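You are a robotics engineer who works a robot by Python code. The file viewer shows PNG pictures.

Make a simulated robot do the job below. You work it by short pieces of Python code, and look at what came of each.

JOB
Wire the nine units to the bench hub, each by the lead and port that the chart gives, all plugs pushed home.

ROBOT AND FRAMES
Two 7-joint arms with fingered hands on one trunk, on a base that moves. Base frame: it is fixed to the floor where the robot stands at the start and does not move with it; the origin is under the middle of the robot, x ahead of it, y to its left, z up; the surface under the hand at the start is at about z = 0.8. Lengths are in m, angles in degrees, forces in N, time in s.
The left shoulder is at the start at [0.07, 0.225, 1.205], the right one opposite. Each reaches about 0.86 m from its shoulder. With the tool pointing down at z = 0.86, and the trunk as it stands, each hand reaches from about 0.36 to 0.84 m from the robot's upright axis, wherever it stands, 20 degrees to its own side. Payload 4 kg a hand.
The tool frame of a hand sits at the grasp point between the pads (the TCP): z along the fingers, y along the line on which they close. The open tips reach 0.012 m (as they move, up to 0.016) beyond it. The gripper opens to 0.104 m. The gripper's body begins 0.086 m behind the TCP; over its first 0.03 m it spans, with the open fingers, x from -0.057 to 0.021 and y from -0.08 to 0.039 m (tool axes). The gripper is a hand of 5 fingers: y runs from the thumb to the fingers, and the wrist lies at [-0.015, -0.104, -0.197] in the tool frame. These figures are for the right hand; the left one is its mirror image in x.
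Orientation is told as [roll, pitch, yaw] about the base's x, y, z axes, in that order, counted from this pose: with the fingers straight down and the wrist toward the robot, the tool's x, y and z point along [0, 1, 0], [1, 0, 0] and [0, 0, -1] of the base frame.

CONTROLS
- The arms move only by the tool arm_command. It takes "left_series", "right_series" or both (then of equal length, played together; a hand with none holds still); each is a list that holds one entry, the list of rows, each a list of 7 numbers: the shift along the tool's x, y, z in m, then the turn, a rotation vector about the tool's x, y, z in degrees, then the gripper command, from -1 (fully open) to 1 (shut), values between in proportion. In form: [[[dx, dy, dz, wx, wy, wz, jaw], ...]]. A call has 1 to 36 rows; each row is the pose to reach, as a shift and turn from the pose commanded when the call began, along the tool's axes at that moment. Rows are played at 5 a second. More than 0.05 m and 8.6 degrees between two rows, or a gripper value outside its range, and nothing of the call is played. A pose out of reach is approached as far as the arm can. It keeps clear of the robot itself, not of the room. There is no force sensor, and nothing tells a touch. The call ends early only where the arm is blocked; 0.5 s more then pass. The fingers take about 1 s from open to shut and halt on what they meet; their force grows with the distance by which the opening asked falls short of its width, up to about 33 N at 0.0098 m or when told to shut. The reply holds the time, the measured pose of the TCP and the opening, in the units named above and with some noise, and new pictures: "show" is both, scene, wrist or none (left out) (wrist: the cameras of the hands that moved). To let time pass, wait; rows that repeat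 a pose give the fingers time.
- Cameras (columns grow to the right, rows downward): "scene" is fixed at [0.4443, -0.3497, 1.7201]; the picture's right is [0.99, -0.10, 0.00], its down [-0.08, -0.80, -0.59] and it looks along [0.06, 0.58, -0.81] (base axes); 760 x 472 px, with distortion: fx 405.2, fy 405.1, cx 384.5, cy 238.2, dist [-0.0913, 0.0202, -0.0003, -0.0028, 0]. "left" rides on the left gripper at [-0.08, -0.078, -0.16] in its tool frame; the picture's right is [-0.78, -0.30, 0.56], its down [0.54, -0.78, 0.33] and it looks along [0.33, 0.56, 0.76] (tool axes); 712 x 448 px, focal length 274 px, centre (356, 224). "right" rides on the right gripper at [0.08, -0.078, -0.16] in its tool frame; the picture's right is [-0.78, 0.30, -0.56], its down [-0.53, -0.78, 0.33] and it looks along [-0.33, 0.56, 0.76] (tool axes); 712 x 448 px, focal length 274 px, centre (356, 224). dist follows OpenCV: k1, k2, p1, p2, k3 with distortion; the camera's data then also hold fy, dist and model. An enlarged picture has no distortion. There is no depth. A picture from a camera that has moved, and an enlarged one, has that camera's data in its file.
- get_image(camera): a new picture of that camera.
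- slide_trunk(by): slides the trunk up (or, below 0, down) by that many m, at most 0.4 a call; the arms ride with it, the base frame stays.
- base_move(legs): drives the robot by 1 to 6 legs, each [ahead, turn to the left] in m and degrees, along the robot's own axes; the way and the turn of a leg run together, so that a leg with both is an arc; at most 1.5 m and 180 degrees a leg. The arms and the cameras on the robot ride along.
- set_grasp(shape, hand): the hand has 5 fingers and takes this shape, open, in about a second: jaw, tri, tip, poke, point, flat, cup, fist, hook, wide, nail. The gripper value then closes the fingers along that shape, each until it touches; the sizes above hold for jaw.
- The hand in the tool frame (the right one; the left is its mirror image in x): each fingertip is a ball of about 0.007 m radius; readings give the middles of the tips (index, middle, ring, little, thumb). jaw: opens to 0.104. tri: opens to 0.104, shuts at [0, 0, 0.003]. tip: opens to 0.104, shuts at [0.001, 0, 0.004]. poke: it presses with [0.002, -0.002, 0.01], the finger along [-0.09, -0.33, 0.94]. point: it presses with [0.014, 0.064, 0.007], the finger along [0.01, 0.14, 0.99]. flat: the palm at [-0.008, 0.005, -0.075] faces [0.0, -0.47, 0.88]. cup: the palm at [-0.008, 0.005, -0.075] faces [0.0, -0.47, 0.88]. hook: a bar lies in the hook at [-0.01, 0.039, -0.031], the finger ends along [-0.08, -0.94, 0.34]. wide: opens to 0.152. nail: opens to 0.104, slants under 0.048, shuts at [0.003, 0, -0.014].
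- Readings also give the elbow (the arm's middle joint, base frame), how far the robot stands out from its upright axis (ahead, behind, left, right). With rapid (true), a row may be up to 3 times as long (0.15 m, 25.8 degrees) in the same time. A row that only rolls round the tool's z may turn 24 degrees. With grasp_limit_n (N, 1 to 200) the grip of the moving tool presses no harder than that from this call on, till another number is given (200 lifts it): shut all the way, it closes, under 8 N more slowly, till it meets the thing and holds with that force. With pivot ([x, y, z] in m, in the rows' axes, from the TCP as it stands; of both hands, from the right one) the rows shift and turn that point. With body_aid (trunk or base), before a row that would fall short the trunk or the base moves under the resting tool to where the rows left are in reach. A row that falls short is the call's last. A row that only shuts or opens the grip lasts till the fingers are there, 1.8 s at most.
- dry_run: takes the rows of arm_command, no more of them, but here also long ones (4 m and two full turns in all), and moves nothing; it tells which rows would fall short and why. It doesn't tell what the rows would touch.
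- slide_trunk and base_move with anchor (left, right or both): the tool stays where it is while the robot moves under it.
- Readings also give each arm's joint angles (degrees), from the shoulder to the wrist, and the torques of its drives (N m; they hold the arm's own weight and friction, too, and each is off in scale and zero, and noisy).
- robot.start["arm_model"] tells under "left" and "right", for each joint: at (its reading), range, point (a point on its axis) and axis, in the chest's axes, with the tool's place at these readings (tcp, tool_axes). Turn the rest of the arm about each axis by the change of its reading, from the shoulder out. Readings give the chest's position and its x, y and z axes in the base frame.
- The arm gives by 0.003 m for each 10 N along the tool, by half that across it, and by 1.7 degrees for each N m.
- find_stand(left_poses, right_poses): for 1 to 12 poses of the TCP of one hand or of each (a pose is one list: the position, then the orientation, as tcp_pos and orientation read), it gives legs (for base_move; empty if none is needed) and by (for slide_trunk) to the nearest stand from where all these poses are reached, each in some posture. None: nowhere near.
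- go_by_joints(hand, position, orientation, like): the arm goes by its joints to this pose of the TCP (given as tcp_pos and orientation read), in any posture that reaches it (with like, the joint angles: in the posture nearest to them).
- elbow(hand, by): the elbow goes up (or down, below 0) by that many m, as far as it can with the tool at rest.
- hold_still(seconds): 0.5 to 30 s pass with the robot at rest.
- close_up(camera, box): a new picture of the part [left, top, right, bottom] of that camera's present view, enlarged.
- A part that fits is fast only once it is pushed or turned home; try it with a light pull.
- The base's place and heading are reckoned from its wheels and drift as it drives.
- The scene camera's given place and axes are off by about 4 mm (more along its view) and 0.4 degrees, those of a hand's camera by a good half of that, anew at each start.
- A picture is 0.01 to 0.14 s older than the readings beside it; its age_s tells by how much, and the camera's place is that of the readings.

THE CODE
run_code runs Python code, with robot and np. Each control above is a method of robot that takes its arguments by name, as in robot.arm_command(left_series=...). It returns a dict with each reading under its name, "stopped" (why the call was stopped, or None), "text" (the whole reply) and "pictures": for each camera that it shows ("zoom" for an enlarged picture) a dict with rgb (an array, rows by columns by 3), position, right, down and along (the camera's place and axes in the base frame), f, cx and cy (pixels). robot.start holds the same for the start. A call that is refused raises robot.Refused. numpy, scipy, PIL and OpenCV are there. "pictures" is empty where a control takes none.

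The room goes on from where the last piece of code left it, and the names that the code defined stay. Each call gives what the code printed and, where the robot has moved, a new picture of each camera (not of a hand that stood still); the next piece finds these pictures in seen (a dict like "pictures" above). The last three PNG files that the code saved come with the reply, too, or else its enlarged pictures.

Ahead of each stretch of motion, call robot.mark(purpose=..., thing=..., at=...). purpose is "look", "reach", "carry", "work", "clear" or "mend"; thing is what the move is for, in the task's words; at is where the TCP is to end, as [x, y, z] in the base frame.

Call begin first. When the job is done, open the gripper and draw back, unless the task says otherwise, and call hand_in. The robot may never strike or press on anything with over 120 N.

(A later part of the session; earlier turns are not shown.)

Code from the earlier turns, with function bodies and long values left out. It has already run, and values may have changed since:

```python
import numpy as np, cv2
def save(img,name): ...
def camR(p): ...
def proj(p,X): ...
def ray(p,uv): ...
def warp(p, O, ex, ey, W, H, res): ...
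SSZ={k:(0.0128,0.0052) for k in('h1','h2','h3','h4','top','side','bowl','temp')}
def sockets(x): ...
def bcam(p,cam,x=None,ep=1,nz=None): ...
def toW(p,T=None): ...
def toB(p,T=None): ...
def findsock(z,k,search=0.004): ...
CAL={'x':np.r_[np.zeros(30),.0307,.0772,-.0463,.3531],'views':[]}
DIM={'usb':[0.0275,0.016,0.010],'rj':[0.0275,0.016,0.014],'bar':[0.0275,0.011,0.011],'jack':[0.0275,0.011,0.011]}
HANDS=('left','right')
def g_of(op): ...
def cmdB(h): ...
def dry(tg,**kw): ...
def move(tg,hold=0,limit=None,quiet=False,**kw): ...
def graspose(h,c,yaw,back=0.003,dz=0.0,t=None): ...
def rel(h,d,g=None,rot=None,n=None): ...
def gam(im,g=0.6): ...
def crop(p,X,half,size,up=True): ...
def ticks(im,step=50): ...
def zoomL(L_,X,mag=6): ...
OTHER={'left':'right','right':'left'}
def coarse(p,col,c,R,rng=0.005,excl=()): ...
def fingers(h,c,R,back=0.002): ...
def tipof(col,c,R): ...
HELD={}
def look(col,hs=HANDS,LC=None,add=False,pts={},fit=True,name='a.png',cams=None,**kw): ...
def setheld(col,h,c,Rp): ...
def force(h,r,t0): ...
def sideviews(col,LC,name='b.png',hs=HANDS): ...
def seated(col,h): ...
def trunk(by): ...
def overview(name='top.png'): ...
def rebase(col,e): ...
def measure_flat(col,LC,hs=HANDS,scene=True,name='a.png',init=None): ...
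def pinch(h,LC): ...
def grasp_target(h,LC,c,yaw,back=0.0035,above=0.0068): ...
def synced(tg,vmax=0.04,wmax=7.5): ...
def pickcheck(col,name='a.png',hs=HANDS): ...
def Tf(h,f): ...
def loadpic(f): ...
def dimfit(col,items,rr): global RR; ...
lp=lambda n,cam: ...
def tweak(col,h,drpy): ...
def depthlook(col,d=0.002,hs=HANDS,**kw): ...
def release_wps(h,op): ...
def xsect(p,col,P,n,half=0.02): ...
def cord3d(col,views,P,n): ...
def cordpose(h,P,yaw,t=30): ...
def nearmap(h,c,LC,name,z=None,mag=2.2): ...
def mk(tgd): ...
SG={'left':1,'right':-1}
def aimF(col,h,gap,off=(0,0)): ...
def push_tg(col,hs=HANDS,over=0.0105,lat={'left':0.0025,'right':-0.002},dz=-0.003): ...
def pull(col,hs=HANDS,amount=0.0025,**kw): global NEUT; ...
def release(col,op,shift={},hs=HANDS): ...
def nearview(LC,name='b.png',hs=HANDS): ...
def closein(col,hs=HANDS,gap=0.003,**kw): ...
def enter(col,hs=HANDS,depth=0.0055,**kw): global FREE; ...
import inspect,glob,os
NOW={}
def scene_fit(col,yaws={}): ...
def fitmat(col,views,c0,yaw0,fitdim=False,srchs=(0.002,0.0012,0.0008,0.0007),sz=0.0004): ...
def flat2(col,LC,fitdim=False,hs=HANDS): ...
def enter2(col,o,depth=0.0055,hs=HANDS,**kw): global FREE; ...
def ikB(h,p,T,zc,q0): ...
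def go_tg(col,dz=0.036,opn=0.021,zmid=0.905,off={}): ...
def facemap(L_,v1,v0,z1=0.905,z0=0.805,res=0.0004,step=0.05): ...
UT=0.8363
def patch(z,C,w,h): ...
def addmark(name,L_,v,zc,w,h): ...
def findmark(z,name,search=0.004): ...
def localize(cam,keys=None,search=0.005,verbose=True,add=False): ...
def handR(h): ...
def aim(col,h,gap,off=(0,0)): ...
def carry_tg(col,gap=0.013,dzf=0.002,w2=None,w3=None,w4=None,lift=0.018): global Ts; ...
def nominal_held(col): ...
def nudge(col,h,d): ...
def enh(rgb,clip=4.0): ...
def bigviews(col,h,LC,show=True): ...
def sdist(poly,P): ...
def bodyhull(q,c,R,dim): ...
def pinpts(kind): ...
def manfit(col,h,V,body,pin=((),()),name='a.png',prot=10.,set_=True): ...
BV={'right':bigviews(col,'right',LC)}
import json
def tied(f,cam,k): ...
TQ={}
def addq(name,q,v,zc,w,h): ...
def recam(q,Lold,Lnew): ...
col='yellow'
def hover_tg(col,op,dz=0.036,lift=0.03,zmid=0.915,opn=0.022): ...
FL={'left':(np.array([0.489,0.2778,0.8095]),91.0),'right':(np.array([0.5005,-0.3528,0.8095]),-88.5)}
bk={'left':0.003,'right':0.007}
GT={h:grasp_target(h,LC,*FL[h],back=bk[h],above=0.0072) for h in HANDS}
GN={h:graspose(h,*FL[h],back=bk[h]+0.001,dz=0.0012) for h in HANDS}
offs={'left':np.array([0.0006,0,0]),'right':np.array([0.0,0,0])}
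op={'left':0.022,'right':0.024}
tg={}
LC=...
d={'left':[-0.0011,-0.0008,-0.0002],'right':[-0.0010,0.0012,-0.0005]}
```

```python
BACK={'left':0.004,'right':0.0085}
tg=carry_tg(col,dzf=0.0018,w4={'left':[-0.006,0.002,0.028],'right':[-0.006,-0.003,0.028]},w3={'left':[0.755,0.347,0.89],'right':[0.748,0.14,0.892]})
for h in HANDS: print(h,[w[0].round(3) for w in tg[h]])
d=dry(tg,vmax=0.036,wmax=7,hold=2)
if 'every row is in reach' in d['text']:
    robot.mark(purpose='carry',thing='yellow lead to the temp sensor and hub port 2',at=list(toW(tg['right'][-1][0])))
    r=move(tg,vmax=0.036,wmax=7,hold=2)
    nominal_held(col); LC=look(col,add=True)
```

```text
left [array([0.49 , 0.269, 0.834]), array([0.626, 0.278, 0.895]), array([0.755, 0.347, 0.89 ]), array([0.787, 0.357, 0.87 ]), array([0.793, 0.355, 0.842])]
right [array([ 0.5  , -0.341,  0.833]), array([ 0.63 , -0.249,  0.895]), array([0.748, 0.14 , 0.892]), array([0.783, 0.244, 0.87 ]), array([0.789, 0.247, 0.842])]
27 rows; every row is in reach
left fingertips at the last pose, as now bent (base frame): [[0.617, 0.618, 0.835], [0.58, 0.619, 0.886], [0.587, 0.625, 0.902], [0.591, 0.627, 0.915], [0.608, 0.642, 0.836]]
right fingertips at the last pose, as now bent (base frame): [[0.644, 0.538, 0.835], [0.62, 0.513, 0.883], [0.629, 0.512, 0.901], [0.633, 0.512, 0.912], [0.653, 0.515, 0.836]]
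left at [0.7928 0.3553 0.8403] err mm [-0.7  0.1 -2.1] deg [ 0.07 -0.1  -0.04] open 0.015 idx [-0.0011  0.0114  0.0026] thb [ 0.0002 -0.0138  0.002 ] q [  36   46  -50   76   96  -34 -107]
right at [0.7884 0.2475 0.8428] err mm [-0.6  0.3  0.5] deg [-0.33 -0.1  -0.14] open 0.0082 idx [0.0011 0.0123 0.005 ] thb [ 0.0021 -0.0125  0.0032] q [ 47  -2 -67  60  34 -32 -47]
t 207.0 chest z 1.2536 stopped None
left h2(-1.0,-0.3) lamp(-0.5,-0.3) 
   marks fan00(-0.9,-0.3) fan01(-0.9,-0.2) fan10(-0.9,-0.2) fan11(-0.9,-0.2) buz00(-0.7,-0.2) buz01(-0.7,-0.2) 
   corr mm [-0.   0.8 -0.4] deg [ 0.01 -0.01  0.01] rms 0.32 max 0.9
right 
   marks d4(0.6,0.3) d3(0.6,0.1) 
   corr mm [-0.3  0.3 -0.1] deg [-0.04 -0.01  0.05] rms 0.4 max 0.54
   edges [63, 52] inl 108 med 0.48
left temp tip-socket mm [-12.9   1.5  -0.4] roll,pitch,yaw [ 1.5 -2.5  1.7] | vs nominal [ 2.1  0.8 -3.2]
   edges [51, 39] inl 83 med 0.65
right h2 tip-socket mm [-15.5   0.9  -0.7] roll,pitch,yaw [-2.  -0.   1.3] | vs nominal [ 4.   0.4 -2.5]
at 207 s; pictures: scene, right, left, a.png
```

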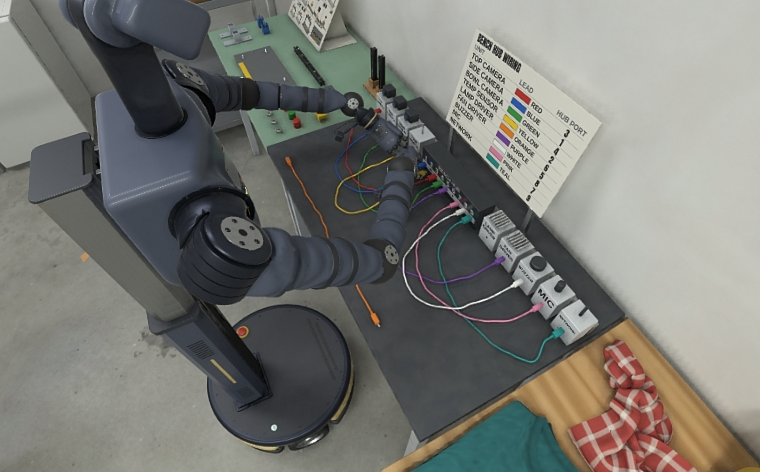

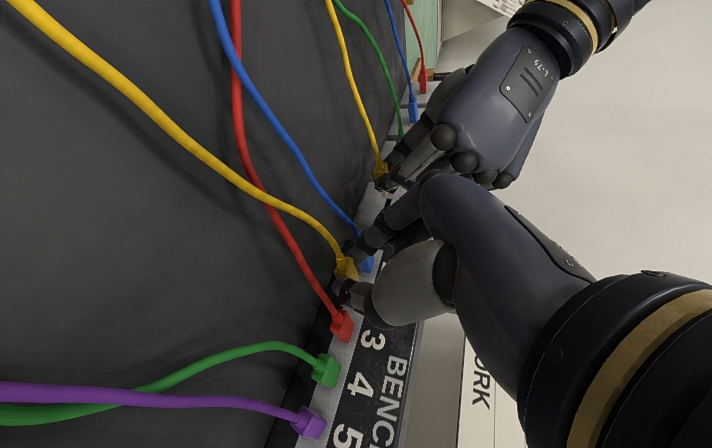

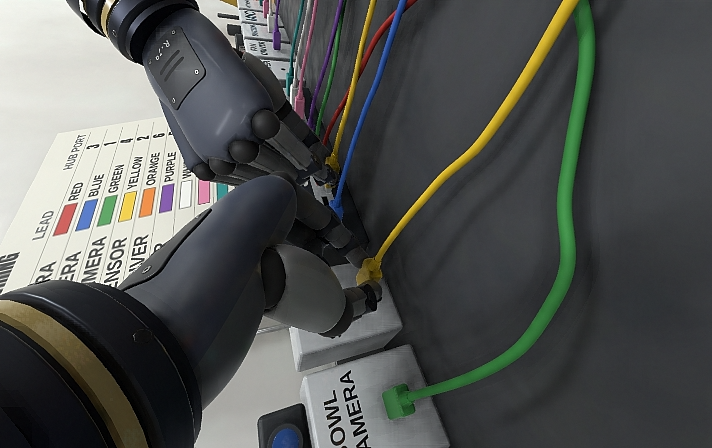

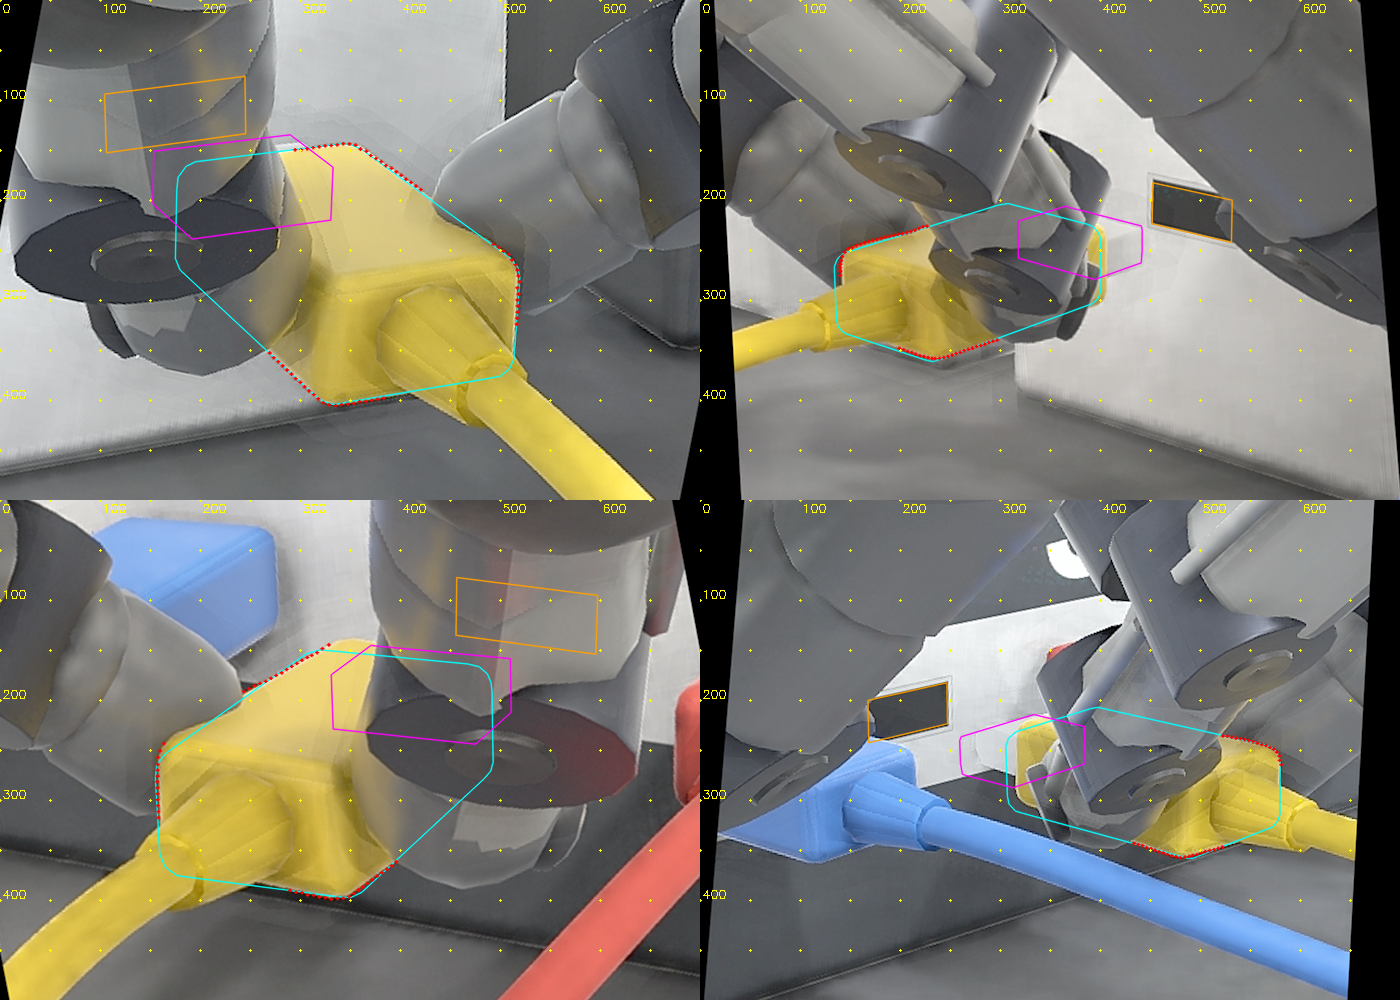

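```python
S_=sockets(CAL['x']); ims=[]; CB=[]
for f in glob.glob('pics/*_zoom.json'):
    n=int(os.path.basename(f).split('_')[0])
    if n<1240: continue
    d=json.load(open(f)); d=d.get('camera',d) if isinstance(d.get('camera',None),dict) else d
    q={k:(np.array(v) if isinstance(v,list) else v) for k,v in d.items()}
    if toB(q['position'])[2]>1.2 or q['right'][2]>0: continue
    qq=bcam(q,'left'); X=np.array([S_['bowl']+[0,a*0.03,b] for a in(-1,1) for b in(0.015,0.048)]+[S_['temp']+[0,a*0.009,b] for a in(-1,1) for b in(-0.005,0.005)])
    uv=proj(qq,X); dv=S_['bowl']-qq['position']
    if uv.min()>0 and uv[:,0].max()<712 and uv[:,1].max()<448: CB.append((round(dv[0]/np.linalg.norm(dv),2),n))
CB.sort(reverse=True); print(CB[:10])
for _,n in CB[:6]:
    q=tied('pics/%d_zoom.json'%n,'left','temp')
    if q is None: continue
    TQ['bowl',n]=q; im=warp(q,[UT,S_['bowl'][1]+0.045,0.895],[0,-1,0],[0,0,-1],225,175,0.0004).copy(); cv2.putText(im,'%d'%n,(3,170),0,0.45,(255,255,0),1); ims.append(im)
save(np.hstack(ims),'a.png')
```

```text
[]
Traceback (most recent call last):
  File "code169", line 16, in <module>
    save(np.hstack(ims),'a.png')
         ~~~~~~~~~^^^^^
ValueError: need at least one array to concatenate
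at 207 s; pictures: none, as the robot has not moved
```

```python
ALL={}
for f in glob.glob('pics/*_zoom.json'):
    n=int(os.path.basename(f).split('_')[0]); d=json.load(open(f)); d=d.get('camera',d) if isinstance(d.get('camera',None),dict) else d
    ALL[n]={k:(np.array(v) if isinstance(v,list) else v) for k,v in d.items()}
def covers(q,cam,X):
    uv=proj(bcam(q,cam),X); return uv.min()>0 and uv[:,0].max()<712 and uv[:,1].max()<448
XB=np.array([S_['bowl']+[0,a*0.03,b] for a in(-1,1) for b in(0.017,0.047)]); XT=np.array([S_['temp']+[0,a*0.012,b] for a in(-1,1) for b in(-0.008,0.008)])
ims=[]
for n,q in sorted(ALL.items()):
    if n<700 or toB(q['position'])[2]>1.2 or q['right'][2]>0 or not covers(q,'left',XB): continue
    dv=S_['bowl']-toB(q['position'])
    if dv[0]/np.linalg.norm(dv)<0.7: continue
    sib=[m for m in range(n-6,n+7) if m in ALL and np.allclose(ALL[m]['position'],q['position'],atol=1e-5) and covers(ALL[m],'left',XT)]
    for m in sib:
        f=findsock(bcam(loadpic('pics/%d_zoom.json'%m),'left'),'temp',0.005)
        if f is None: continue
        qq=dict(bcam(loadpic('pics/%d_zoom.json'%n),'left')); qq['position']=qq['position']-f[1]; TQ['bowl',n]=qq
        im=warp(qq,[UT,S_['bowl'][1]+0.045,0.895],[0,-1,0],[0,0,-1],225,175,0.0004).copy(); cv2.putText(im,'%d'%n,(3,170),0,0.45,(255,255,0),1); ims.append(im); break
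print(len(ims)); save(np.hstack(ims[:6]),'a.png')
```

```text
18
at 207 s; pictures: a.png
```

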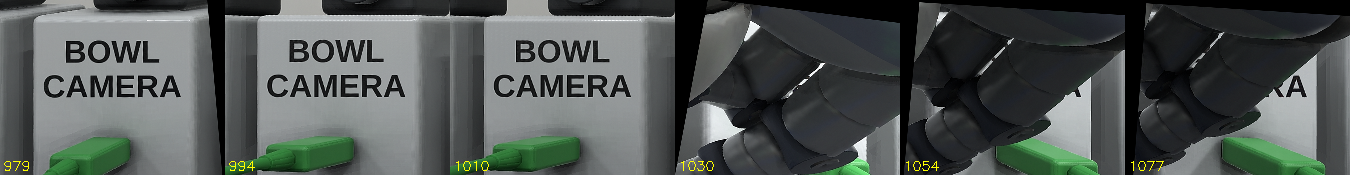

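```python
print([k for k in TQ if k[0]=='bowl'])
src=TQ.get(('bowl',1288),TQ['bowl',1010]); v=S_['bowl'][1]
for n,(zc,w) in enumerate([(0.8745,0.042),(0.8603,0.058)]):
    for m,dv in enumerate((w/4,-w/4)): addq('bowl%d%d'%(n,m),src,v+dv,zc,w/2,0.013)
for k in [k for k in TQ if k[0]=='bowl']:
    f=findmark(TQ[k],'bowl11'); print(k,None if f is None else (f[1]*1e3).round(2))
LC={h:localize(h,search=0.006) for h in HANDS}
def bigviews(col,h,LC,show=True,hw=(0.021,0.036)):
    p,T=cmdB(h); c=p+T@HELD[col,h][0]
    V=[crop(zoomL(LC[h],c,6),c+[-0.006,0,0],hw[0],(1000,720)),crop(zoomL(LC[OTHER[h]],c+[0.003,0,0],6),c+[0.003,0,0],hw[1],(1400,620))]
    if show:
        for i,q in enumerate(V): save(ticks(enh(q['rgb'],2.5) if col=='white' else gam(q['rgb'],0.65)),'big%d.png'%i)
    return V
BV['left']=bigviews(col,'left',LC)
```

```text
[('bowl', 979), ('bowl', 994), ('bowl', 1010), ('bowl', 1030), ('bowl', 1054), ('bowl', 1077), ('bowl', 1100), ('bowl', 1122), ('bowl', 1143), ('bowl', 1165), ('bowl', 1190), ('bowl', 1216), ('bowl', 1476), ('bowl', 1493), ('bowl', 1507), ('bowl', 2152), ('bowl', 2169), ('bowl', 2183)]
('bowl', 979) [ 0.    0.02 -0.13]
('bowl', 994) [0.   0.37 0.07]
('bowl', 1010) [ 0.   -0.01  0.  ]
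('bowl', 1030) None
('bowl', 1054) None
('bowl', 1077) None
('bowl', 1100) None
('bowl', 1122) None
('bowl', 1143) None
('bowl', 1165) None
('bowl', 1190) None
('bowl', 1216) None
('bowl', 1476) [ 0.    0.1  -0.06]
('bowl', 1493) [ 0.   -0.09 -0.1 ]
('bowl', 1507) [ 0.    0.07 -0.04]
('bowl', 2152) [ 0.   -0.06 -0.  ]
('bowl', 2169) [ 0.    0.14 -0.08]
('bowl', 2183) [ 0.    0.17 -0.08]
left h2(-1.0,-0.3) lamp(-0.5,-0.3) 
   marks fan00(-0.9,-0.3) fan01(-0.9,-0.2) fan10(-0.9,-0.2) fan11(-0.9,-0.2) buz00(-0.7,-0.2) buz01(-0.7,-0.2) bowl01(-1.1,-0.7) bowl11(-1.1,-0.6) 
   corr mm [-0.2  0.7 -0.9] deg [-0.02  0.01  0.04] rms 0.32 max 0.85
right 
   marks d4(0.6,0.3) d3(0.6,0.1) 
   corr mm [-0.3  0.3 -0.1] deg [-0.04 -0.01  0.05] rms 0.4 max 0.54
at 207 s; pictures: big0.png, big1.png
```

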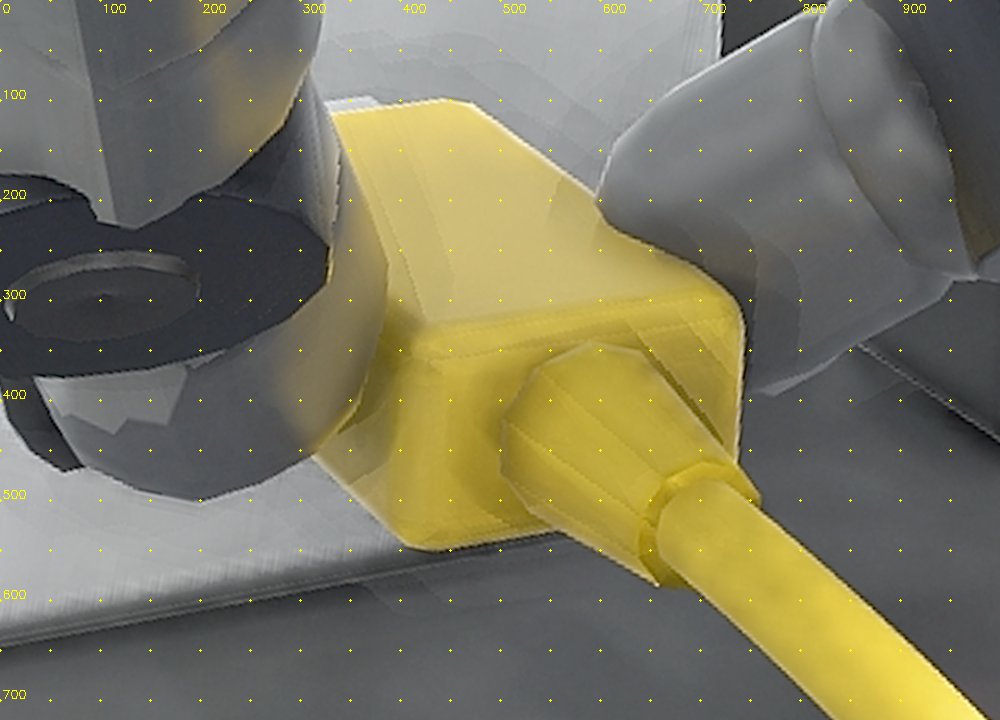

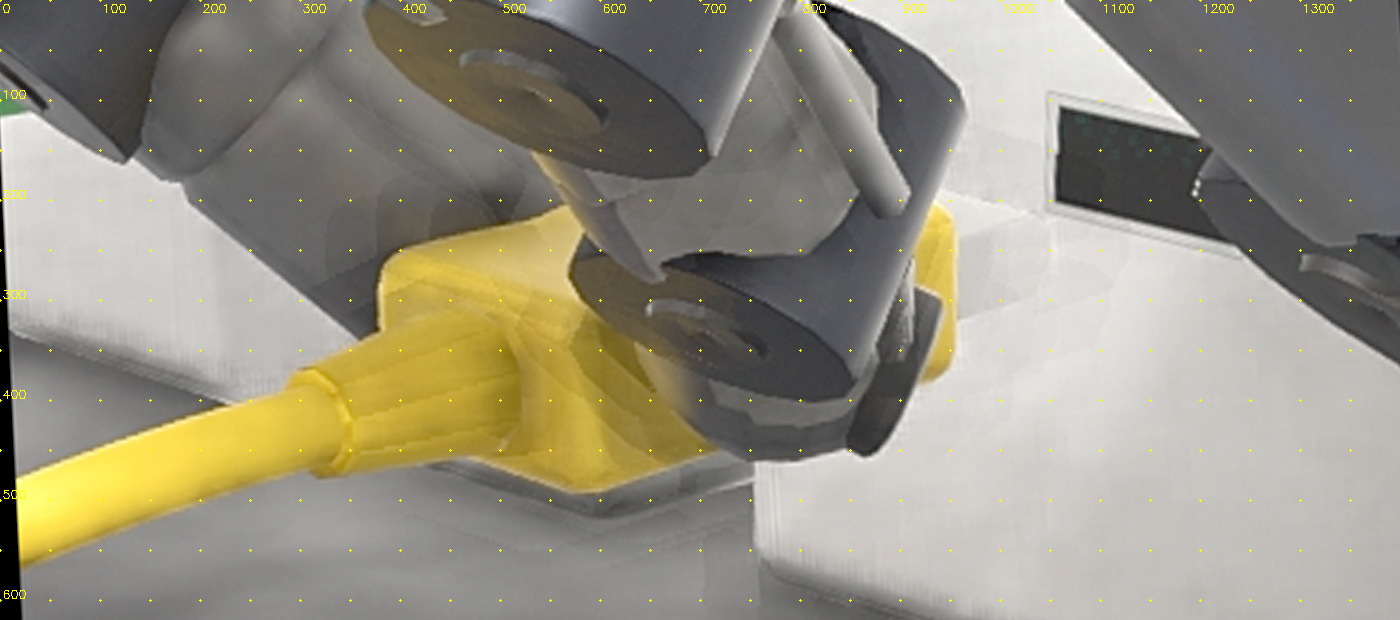

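```python
BV['right']=bigviews(col,'right',LC)
```

```text
at 207 s; pictures: big0.png, big1.png
```

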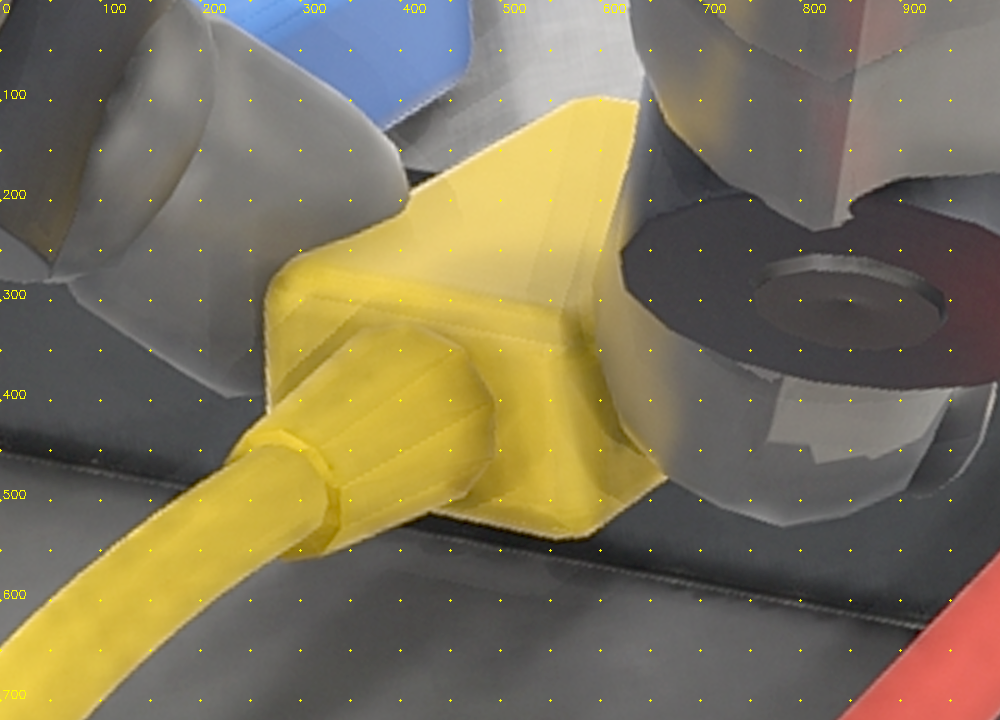

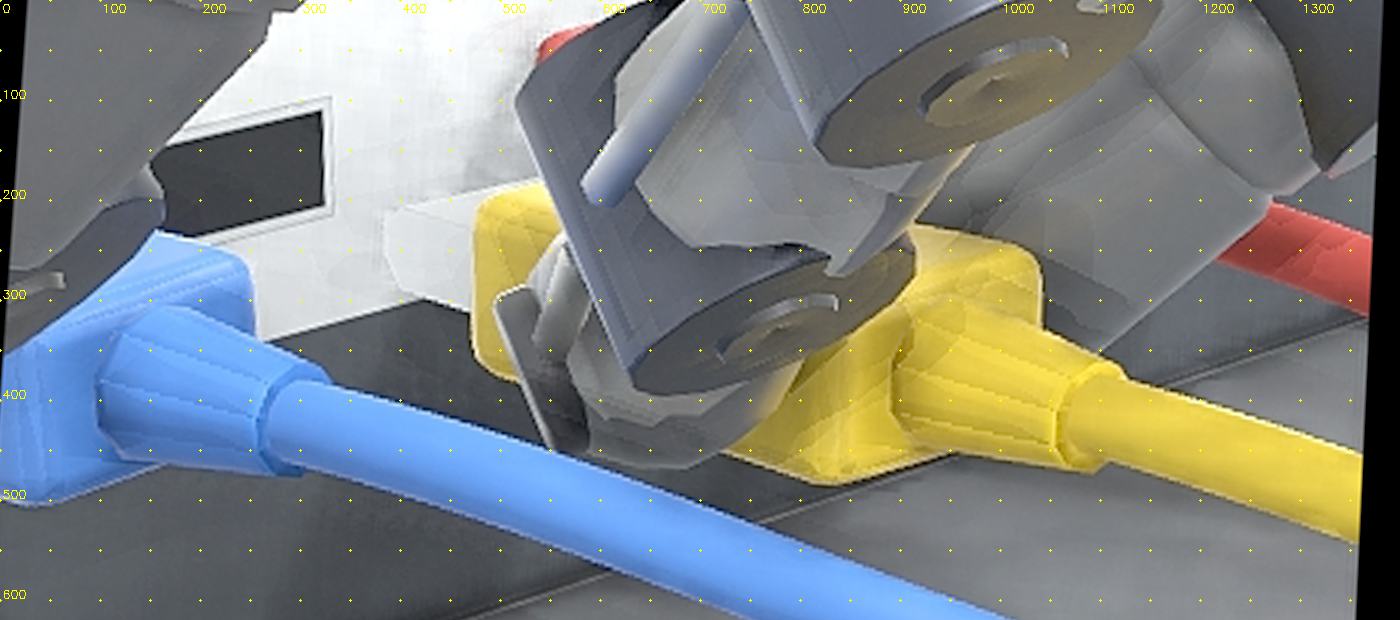

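```python
src=inspect.getsource(localize).replace("    if not obs: return p,np.zeros(6)","    obs+=[(np.array(X),np.array(o),0.0002) for X,o in extra]\n    if not obs: return p,np.zeros(6)").replace("add=False):","add=False,extra=()):")
exec(src)
def asobs(L_,q,X,uv):
    # pixel in a derived view -> normalised coordinates of the raw camera
    o,d=ray(q,uv); c=camR(L_[0])@d; return (X,c[:2]/c[2])
def corner(k,sv,sz): return sockets(CAL['x'])[k]+np.array([0,sv*SSZ[k][0]/2,sz*SSZ[k][1]/2])
src=inspect.getsource(manfit).replace("prot=10.,set_=True):","prot=10.,set_=True,ring=(None,None)):").replace("        return np.r_[np.concatenate(r),x[:3]/0.004","        for q,uv in zip(V,ring):\n            if uv is not None: r.append((proj(q,c+R@np.array([-0.0238,0,0]))-uv)/(q['f']/((c-q['position'])@camR(q)[2]))/0.00008)\n        return np.r_[np.concatenate(r),x[:3]/0.004")
exec(src)
LC0=LC
ex={'right':[asobs(LC0['right'],BV['left'][1],corner('temp',1,1),(1059,106)),asobs(LC0['right'],BV['left'][1],corner('temp',1,-1),(1056,201))],
    'left':[asobs(LC0['left'],BV['right'][1],corner('h2',-1,1),(323,110)),asobs(LC0['left'],BV['right'][1],corner('h2',-1,-1),(325,205))]}
LC={h:localize(h,search=0.006,extra=ex[h]) for h in HANDS}
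for h in HANDS: BV[h]=[recam(BV[h][0],LC0[h],LC[h]),recam(BV[h][1],LC0[OTHER[h]],LC[OTHER[h]])]
PL=[[(340,114),(400,103),(445,99),(475,106),(530,146),(585,188),(725,288),(743,318),(745,360),(739,440),(320,460),(360,503),(400,541),(430,550),(490,541),(550,532)],
 [(480,228),(420,243),(392,256),(379,290),(380,325),(480,460),(540,482),(580,493),(620,484),(700,455),(935,205),(953,220),(957,260),(957,320),(950,365),(930,381)]]
PR=[[(635,101),(590,97),(565,102),(500,138),(420,183),(290,261),(268,287),(265,330),(269,400),(440,513),(500,528),(560,539),(590,535),(630,506),(660,482)],
 [(540,185),(505,191),(481,205),(473,250),(471,320),(478,360),(505,378),(730,455),(790,476),(835,485),(890,473),(945,457),(925,227),(990,239),(1025,249),(1041,275),(1042,320)]]
manfit(col,'left',BV['left'],PL,ring=((700,525),(321,422)),name='a.png'); manfit(col,'right',BV['right'],PR,ring=((283,494),(1091,416)),name='b.png');
```

```text
left h2(-1.0,-0.3) lamp(-0.5,-0.3) 
   marks fan00(-0.9,-0.3) fan01(-0.9,-0.2) fan10(-0.9,-0.2) fan11(-0.9,-0.2) buz00(-0.7,-0.2) buz01(-0.7,-0.2) bowl01(-1.1,-0.7) bowl11(-1.1,-0.6) 
   corr mm [-0.2  0.9 -0.8] deg [-0.01  0.01  0.04] rms 0.44 max 1.4
right 
   marks d4(0.6,0.3) d3(0.6,0.1) 
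   corr mm [-0.3  0.3 -0.1] deg [-0.04 -0.05 -0.01] rms 0.57 max 1.01
res [-0.02  0.13  0.06  0.06  0.06 -0.    0.07 -0.09  0.01 -0.04 -0.1   0.09  0.14  0.18  0.2   0.25  0.17  0.28  0.13 -0.16 -0.16  0.02  0.08  0.    0.03 -0.06
 -0.08 -0.04 -0.05 -0.02  0.01  0.13 -0.04 -0.06 -0.12  0.39]
sd [0.07 0.05 0.05] [0.7 0.2 0.2]
left temp tip-socket mm [-12.2   1.   -0.7] roll,pitch,yaw [ 1.4 -2.   1. ] | vs nominal [ 2.8  0.6 -3.3]
res [ 0.22  0.08  0.13  0.19  0.25  0.16 -0.08 -0.17 -0.26  0.01  0.08 -0.02  0.06  0.05 -0.02 -0.03  0.06 -0.1  -0.23 -0.12 -0.    0.18  0.2   0.23  0.19  0.35
  0.33 -0.22  0.1   0.15 -0.08 -0.05  0.02  0.35  0.01  0.07]
sd [0.06 0.08 0.05] [0.7 0.2 0.2]
right h2 tip-socket mm [-15.3  -2.   -0. ] roll,pitch,yaw [-0.  -0.9 -4.2] | vs nominal [ 4.3 -0.3 -2.2]
at 207 s; pictures: a.png, b.png
```

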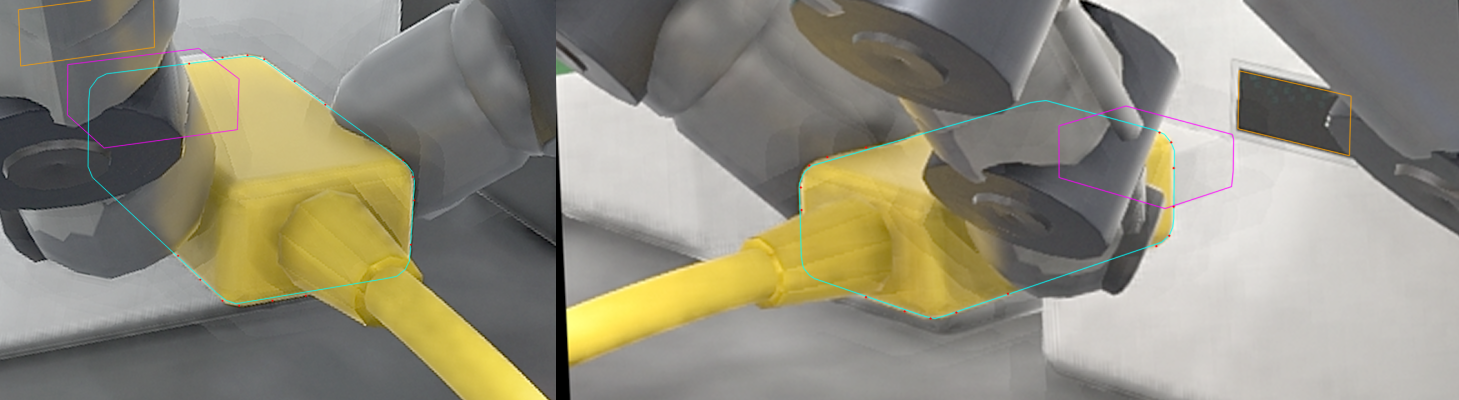

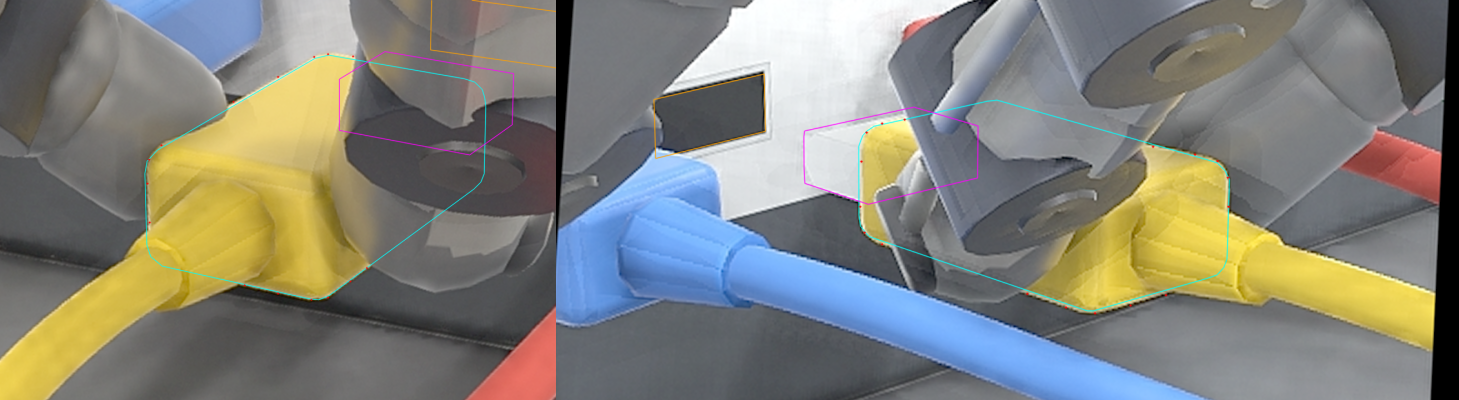

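```python
d=dry({h:[(*aim(col,h,0.003),None),(*aim(col,h,-0.0093-0.013,(SG[h]*0.004,-0.003)),None)] for h in HANDS},vmax=0.01)
if 'every row is in reach' in d['text']:
    robot.mark(purpose='work',thing='yellow plugs into their sockets',at=list(toW(aim(col,'right',-0.009)[0])))
    r=move({h:[(*aim(col,h,0.003),None)] for h in HANDS},vmax=0.005,wmax=2.5,hold=2)
    LC={h:localize(h,search=0.006) for h in HANDS}
    OLDV=dict(BV); BV['left']=bigviews(col,'left',LC)
```

```text
5 rows; every row is in reach
left fingertips at the last pose, as now bent (base frame): [[0.648, 0.634, 0.834], [0.612, 0.637, 0.887], [0.619, 0.642, 0.903], [0.624, 0.647, 0.914], [0.639, 0.659, 0.835]]
right fingertips at the last pose, as now bent (base frame): [[0.68, 0.548, 0.832], [0.655, 0.52, 0.886], [0.663, 0.522, 0.902], [0.669, 0.524, 0.914], [0.689, 0.525, 0.832]]
left at [0.8036 0.3544 0.8434] err mm [ 0.7 -0.6 -0.8] deg [ 0.21  0.09 -0.01] open 0.015 idx [-0.0011  0.0114  0.0026] thb [ 0.0002 -0.0138  0.002 ] q [  38   44  -49   72  100  -39 -110]
right at [0.8031 0.2474 0.8424] err mm [ 1.8  0.5 -0.5] deg [ 0.1  -0.12 -0.13] open 0.0085 idx [0.0011 0.0123 0.005 ] thb [ 0.001  -0.0127  0.0031] q [ 52  -1 -72  54  52 -28 -58]
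t 208.2 chest z 1.2537 stopped None
left lamp(1.6,-1.1) 
   marks lamp11(0.9,-1.1) fan00(1.2,-1.2) fan01(1.3,-1.3) fan10(1.2,-1.1) fan11(1.3,-1.1) bowl01(-0.3,-1.5) bowl11(-0.3,-1.4) 
   corr mm [-1.   0.2 -0.9] deg [ 0.01 -0.03  0.06] rms 0.42 max 1.53
right 
   marks d4(0.3,0.0) d3(0.4,-0.1) 
   corr mm [-0.   0.2  0. ] deg [-0.03  0.01  0.03] rms 0.38 max 0.42
at 208 s; pictures: scene, right, left, big0.png, big1.png
```

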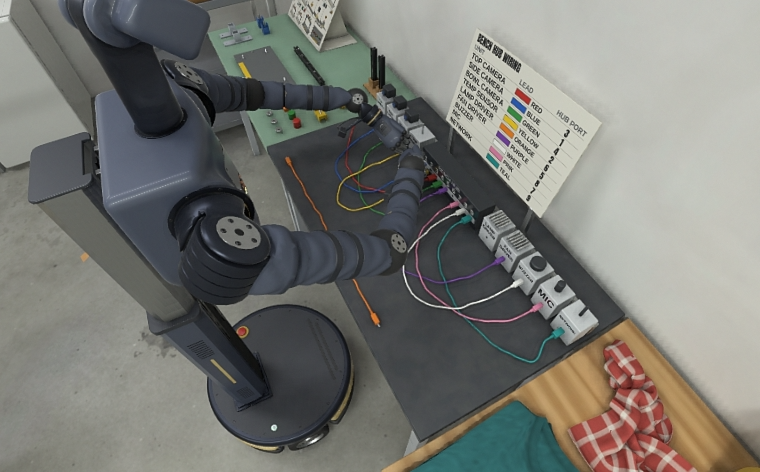

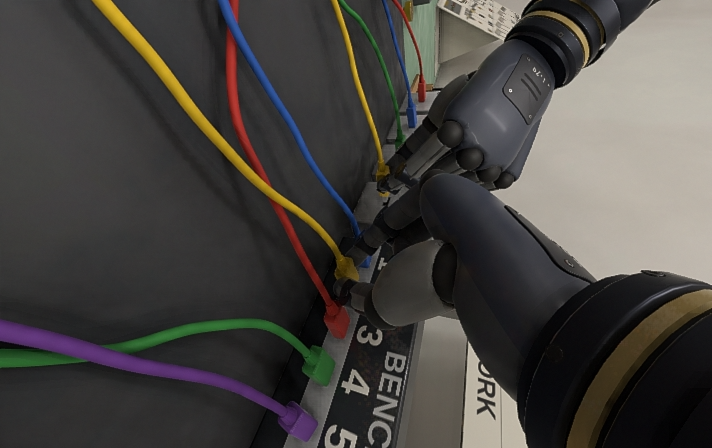

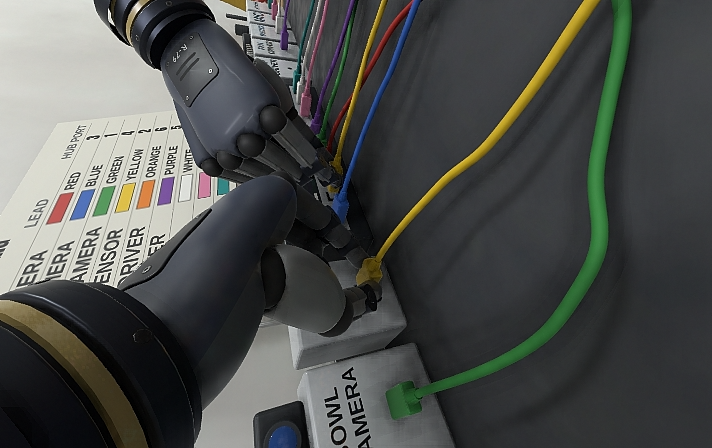

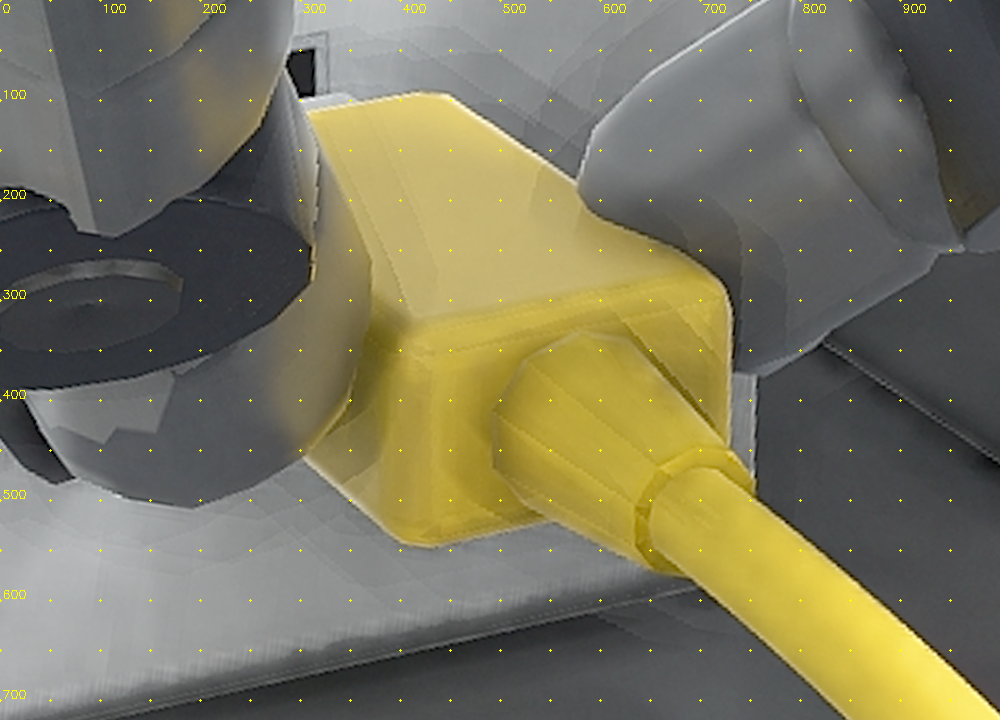

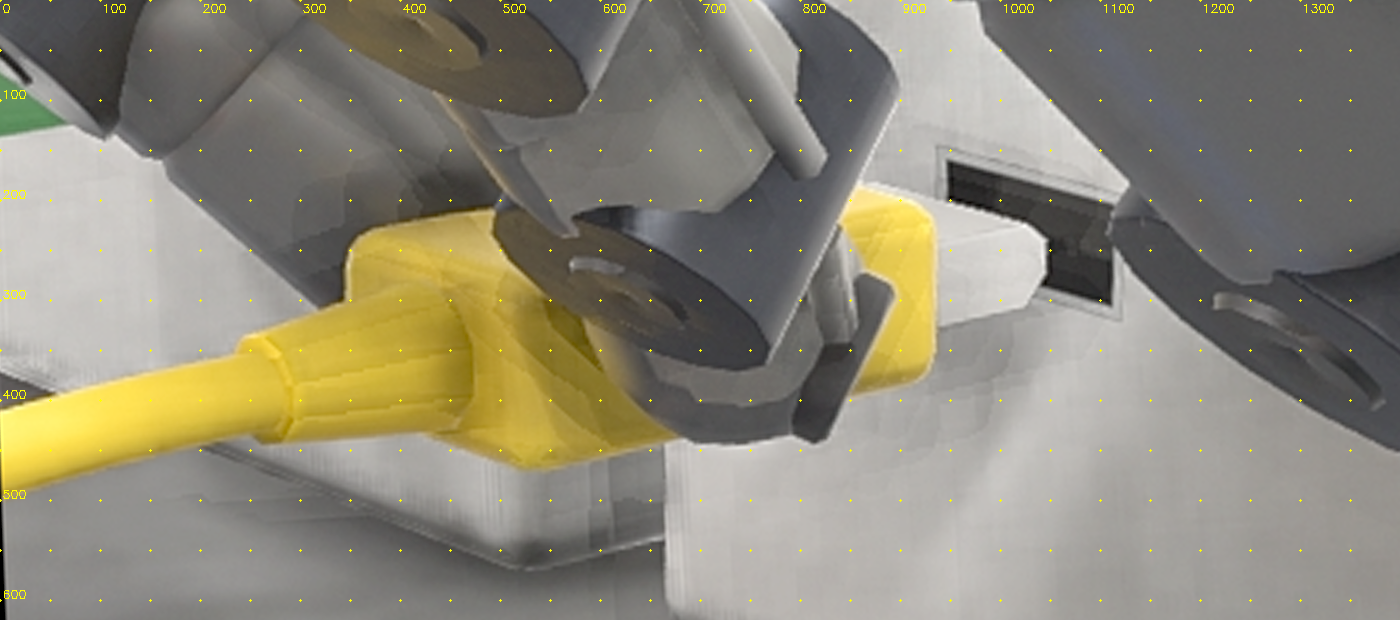

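```python
BV['right']=bigviews(col,'right',LC)
```

```text
at 208 s; pictures: big0.png, big1.png
```

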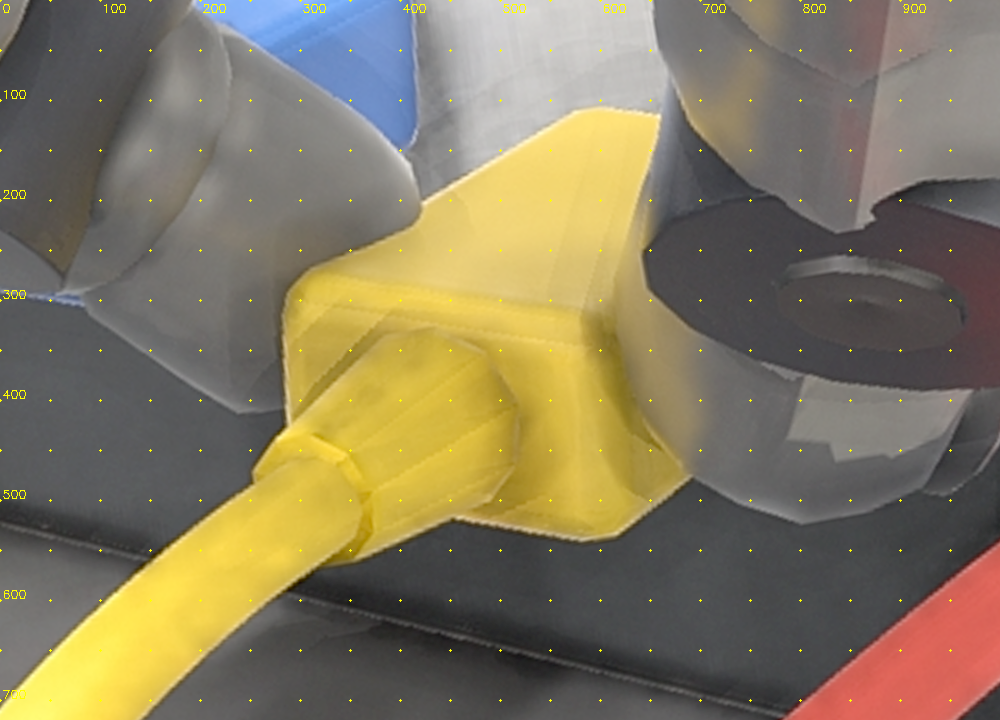

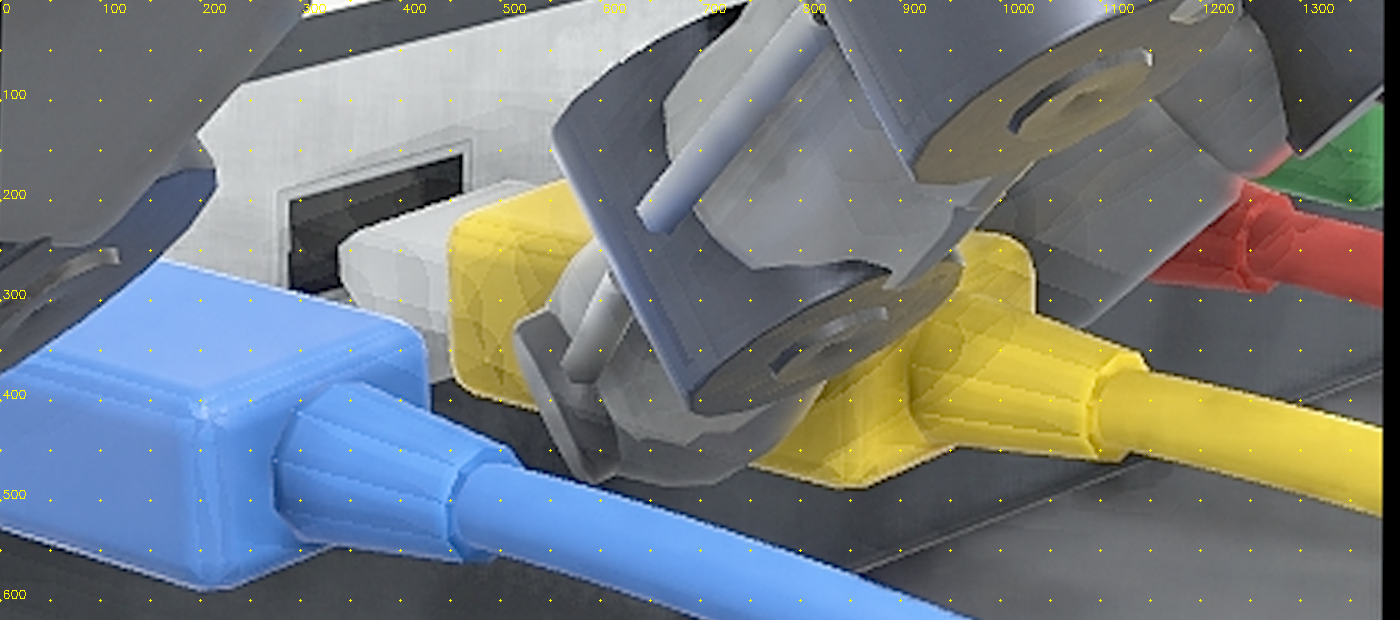

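```python
DIM['usb']=[0.028,0.0161,0.0098]
LC0=LC
ex={'right':[asobs(LC0['right'],BV['left'][1],corner('temp',1,1),(948,159)),asobs(LC0['right'],BV['left'][1],corner('temp',-1,-1),(1112,306))],
    'left':[asobs(LC0['left'],BV['left'][0],corner('temp',-1,1),(315,47)),asobs(LC0['left'],BV['right'][1],corner('h2',1,1),(289,201)),asobs(LC0['left'],BV['right'][1],corner('h2',-1,1),(464,153)),asobs(LC0['left'],BV['right'][1],corner('h2',1,-1),(290,291))]}
LC={h:localize(h,search=0.006,extra=ex[h]) for h in HANDS}
for h in HANDS: BV[h]=[recam(BV[h][0],LC0[h],LC[h]),recam(BV[h][1],LC0[OTHER[h]],LC[OTHER[h]])]
PL=[[(315,111),(380,98),(420,92),(450,96),(510,137),(570,176),(710,272),(729,298),(733,340),(729,430),(310,461),(350,500),(395,539),(425,547),(490,535),(545,522)],
 [(400,223),(365,232),(349,255),(345,295),(440,438),(490,458),(530,469),(570,465),(665,441),(865,189),(905,200),(930,214),(937,260),(936,330),(926,372),(900,383),(860,393)]]
PR=[[(655,115),(605,108),(578,112),(510,152),(430,199),(310,270),(288,295),(283,330),(288,415),(460,519),(520,531),(580,541),(615,536),(650,509),(685,482)],
 [(560,184),(510,198),(465,213),(449,240),(449,300),(454,365),(480,395),(530,408),(760,468),(810,480),(860,487),(905,470),(950,451),(975,231),(1010,235),(1032,258),(1037,300)]]
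manfit(col,'left',BV['left'],PL,ring=((695,511),(269,388)),name='a.png'); manfit(col,'right',BV['right'],PR,ring=((313,497),(1116,405)),name='b.png');
```

```text
left lamp(1.6,-1.1) 
   marks lamp11(0.9,-1.1) fan00(1.2,-1.2) fan01(1.3,-1.3) fan10(1.2,-1.1) fan11(1.3,-1.1) bowl01(-0.3,-1.5) bowl11(-0.3,-1.4) 
   corr mm [-1.  -0.1 -1.2] deg [-0.02  0.    0.01] rms 0.78 max 1.5
right 
   marks d4(0.3,0.0) d3(0.4,-0.1) 
   corr mm [-0.   0.2  0. ] deg [-0.03 -0.03 -0.02] rms 0.75 max 1.54
res [-0.1  -0.06 -0.1   0.08  0.01  0.02 -0.14 -0.06  0.08 -0.06 -0.2  -0.02  0.03  0.07  0.17  0.15  0.13  0.09 -0.14 -0.03 -0.15 -0.   -0.1   0.02 -0.04 -0.03
 -0.06  0.01  0.02  0.   -0.02 -0.12 -0.1  -0.02 -0.31 -0.12  0.22]
sd [0.06 0.06 0.04] [0.6 0.2 0.2]
left temp tip-socket mm [-3.2  0.8  0.2] roll,pitch,yaw [-0.7  0.3  0.5] | vs nominal [ 2.5  1.1 -3.2]
res [ 0.12  0.14  0.06  0.04  0.06  0.07 -0.14 -0.14 -0.18 -0.06  0.   -0.02 -0.04 -0.07 -0.09 -0.16  0.02  0.07 -0.15 -0.09 -0.16  0.1   0.1   0.1   0.05  0.04
  0.16  0.2  -0.17  0.02 -0.11 -0.   -0.02  0.36 -0.03 -0.04]
sd [0.06 0.07 0.04] [0.5 0.2 0.2]
right h2 tip-socket mm [-2.3  0.  -0.2] roll,pitch,yaw [-2.1  0.2  1.9] | vs nominal [ 4.9 -0.8 -2.5]
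at 208 s; pictures: a.png, b.png
```

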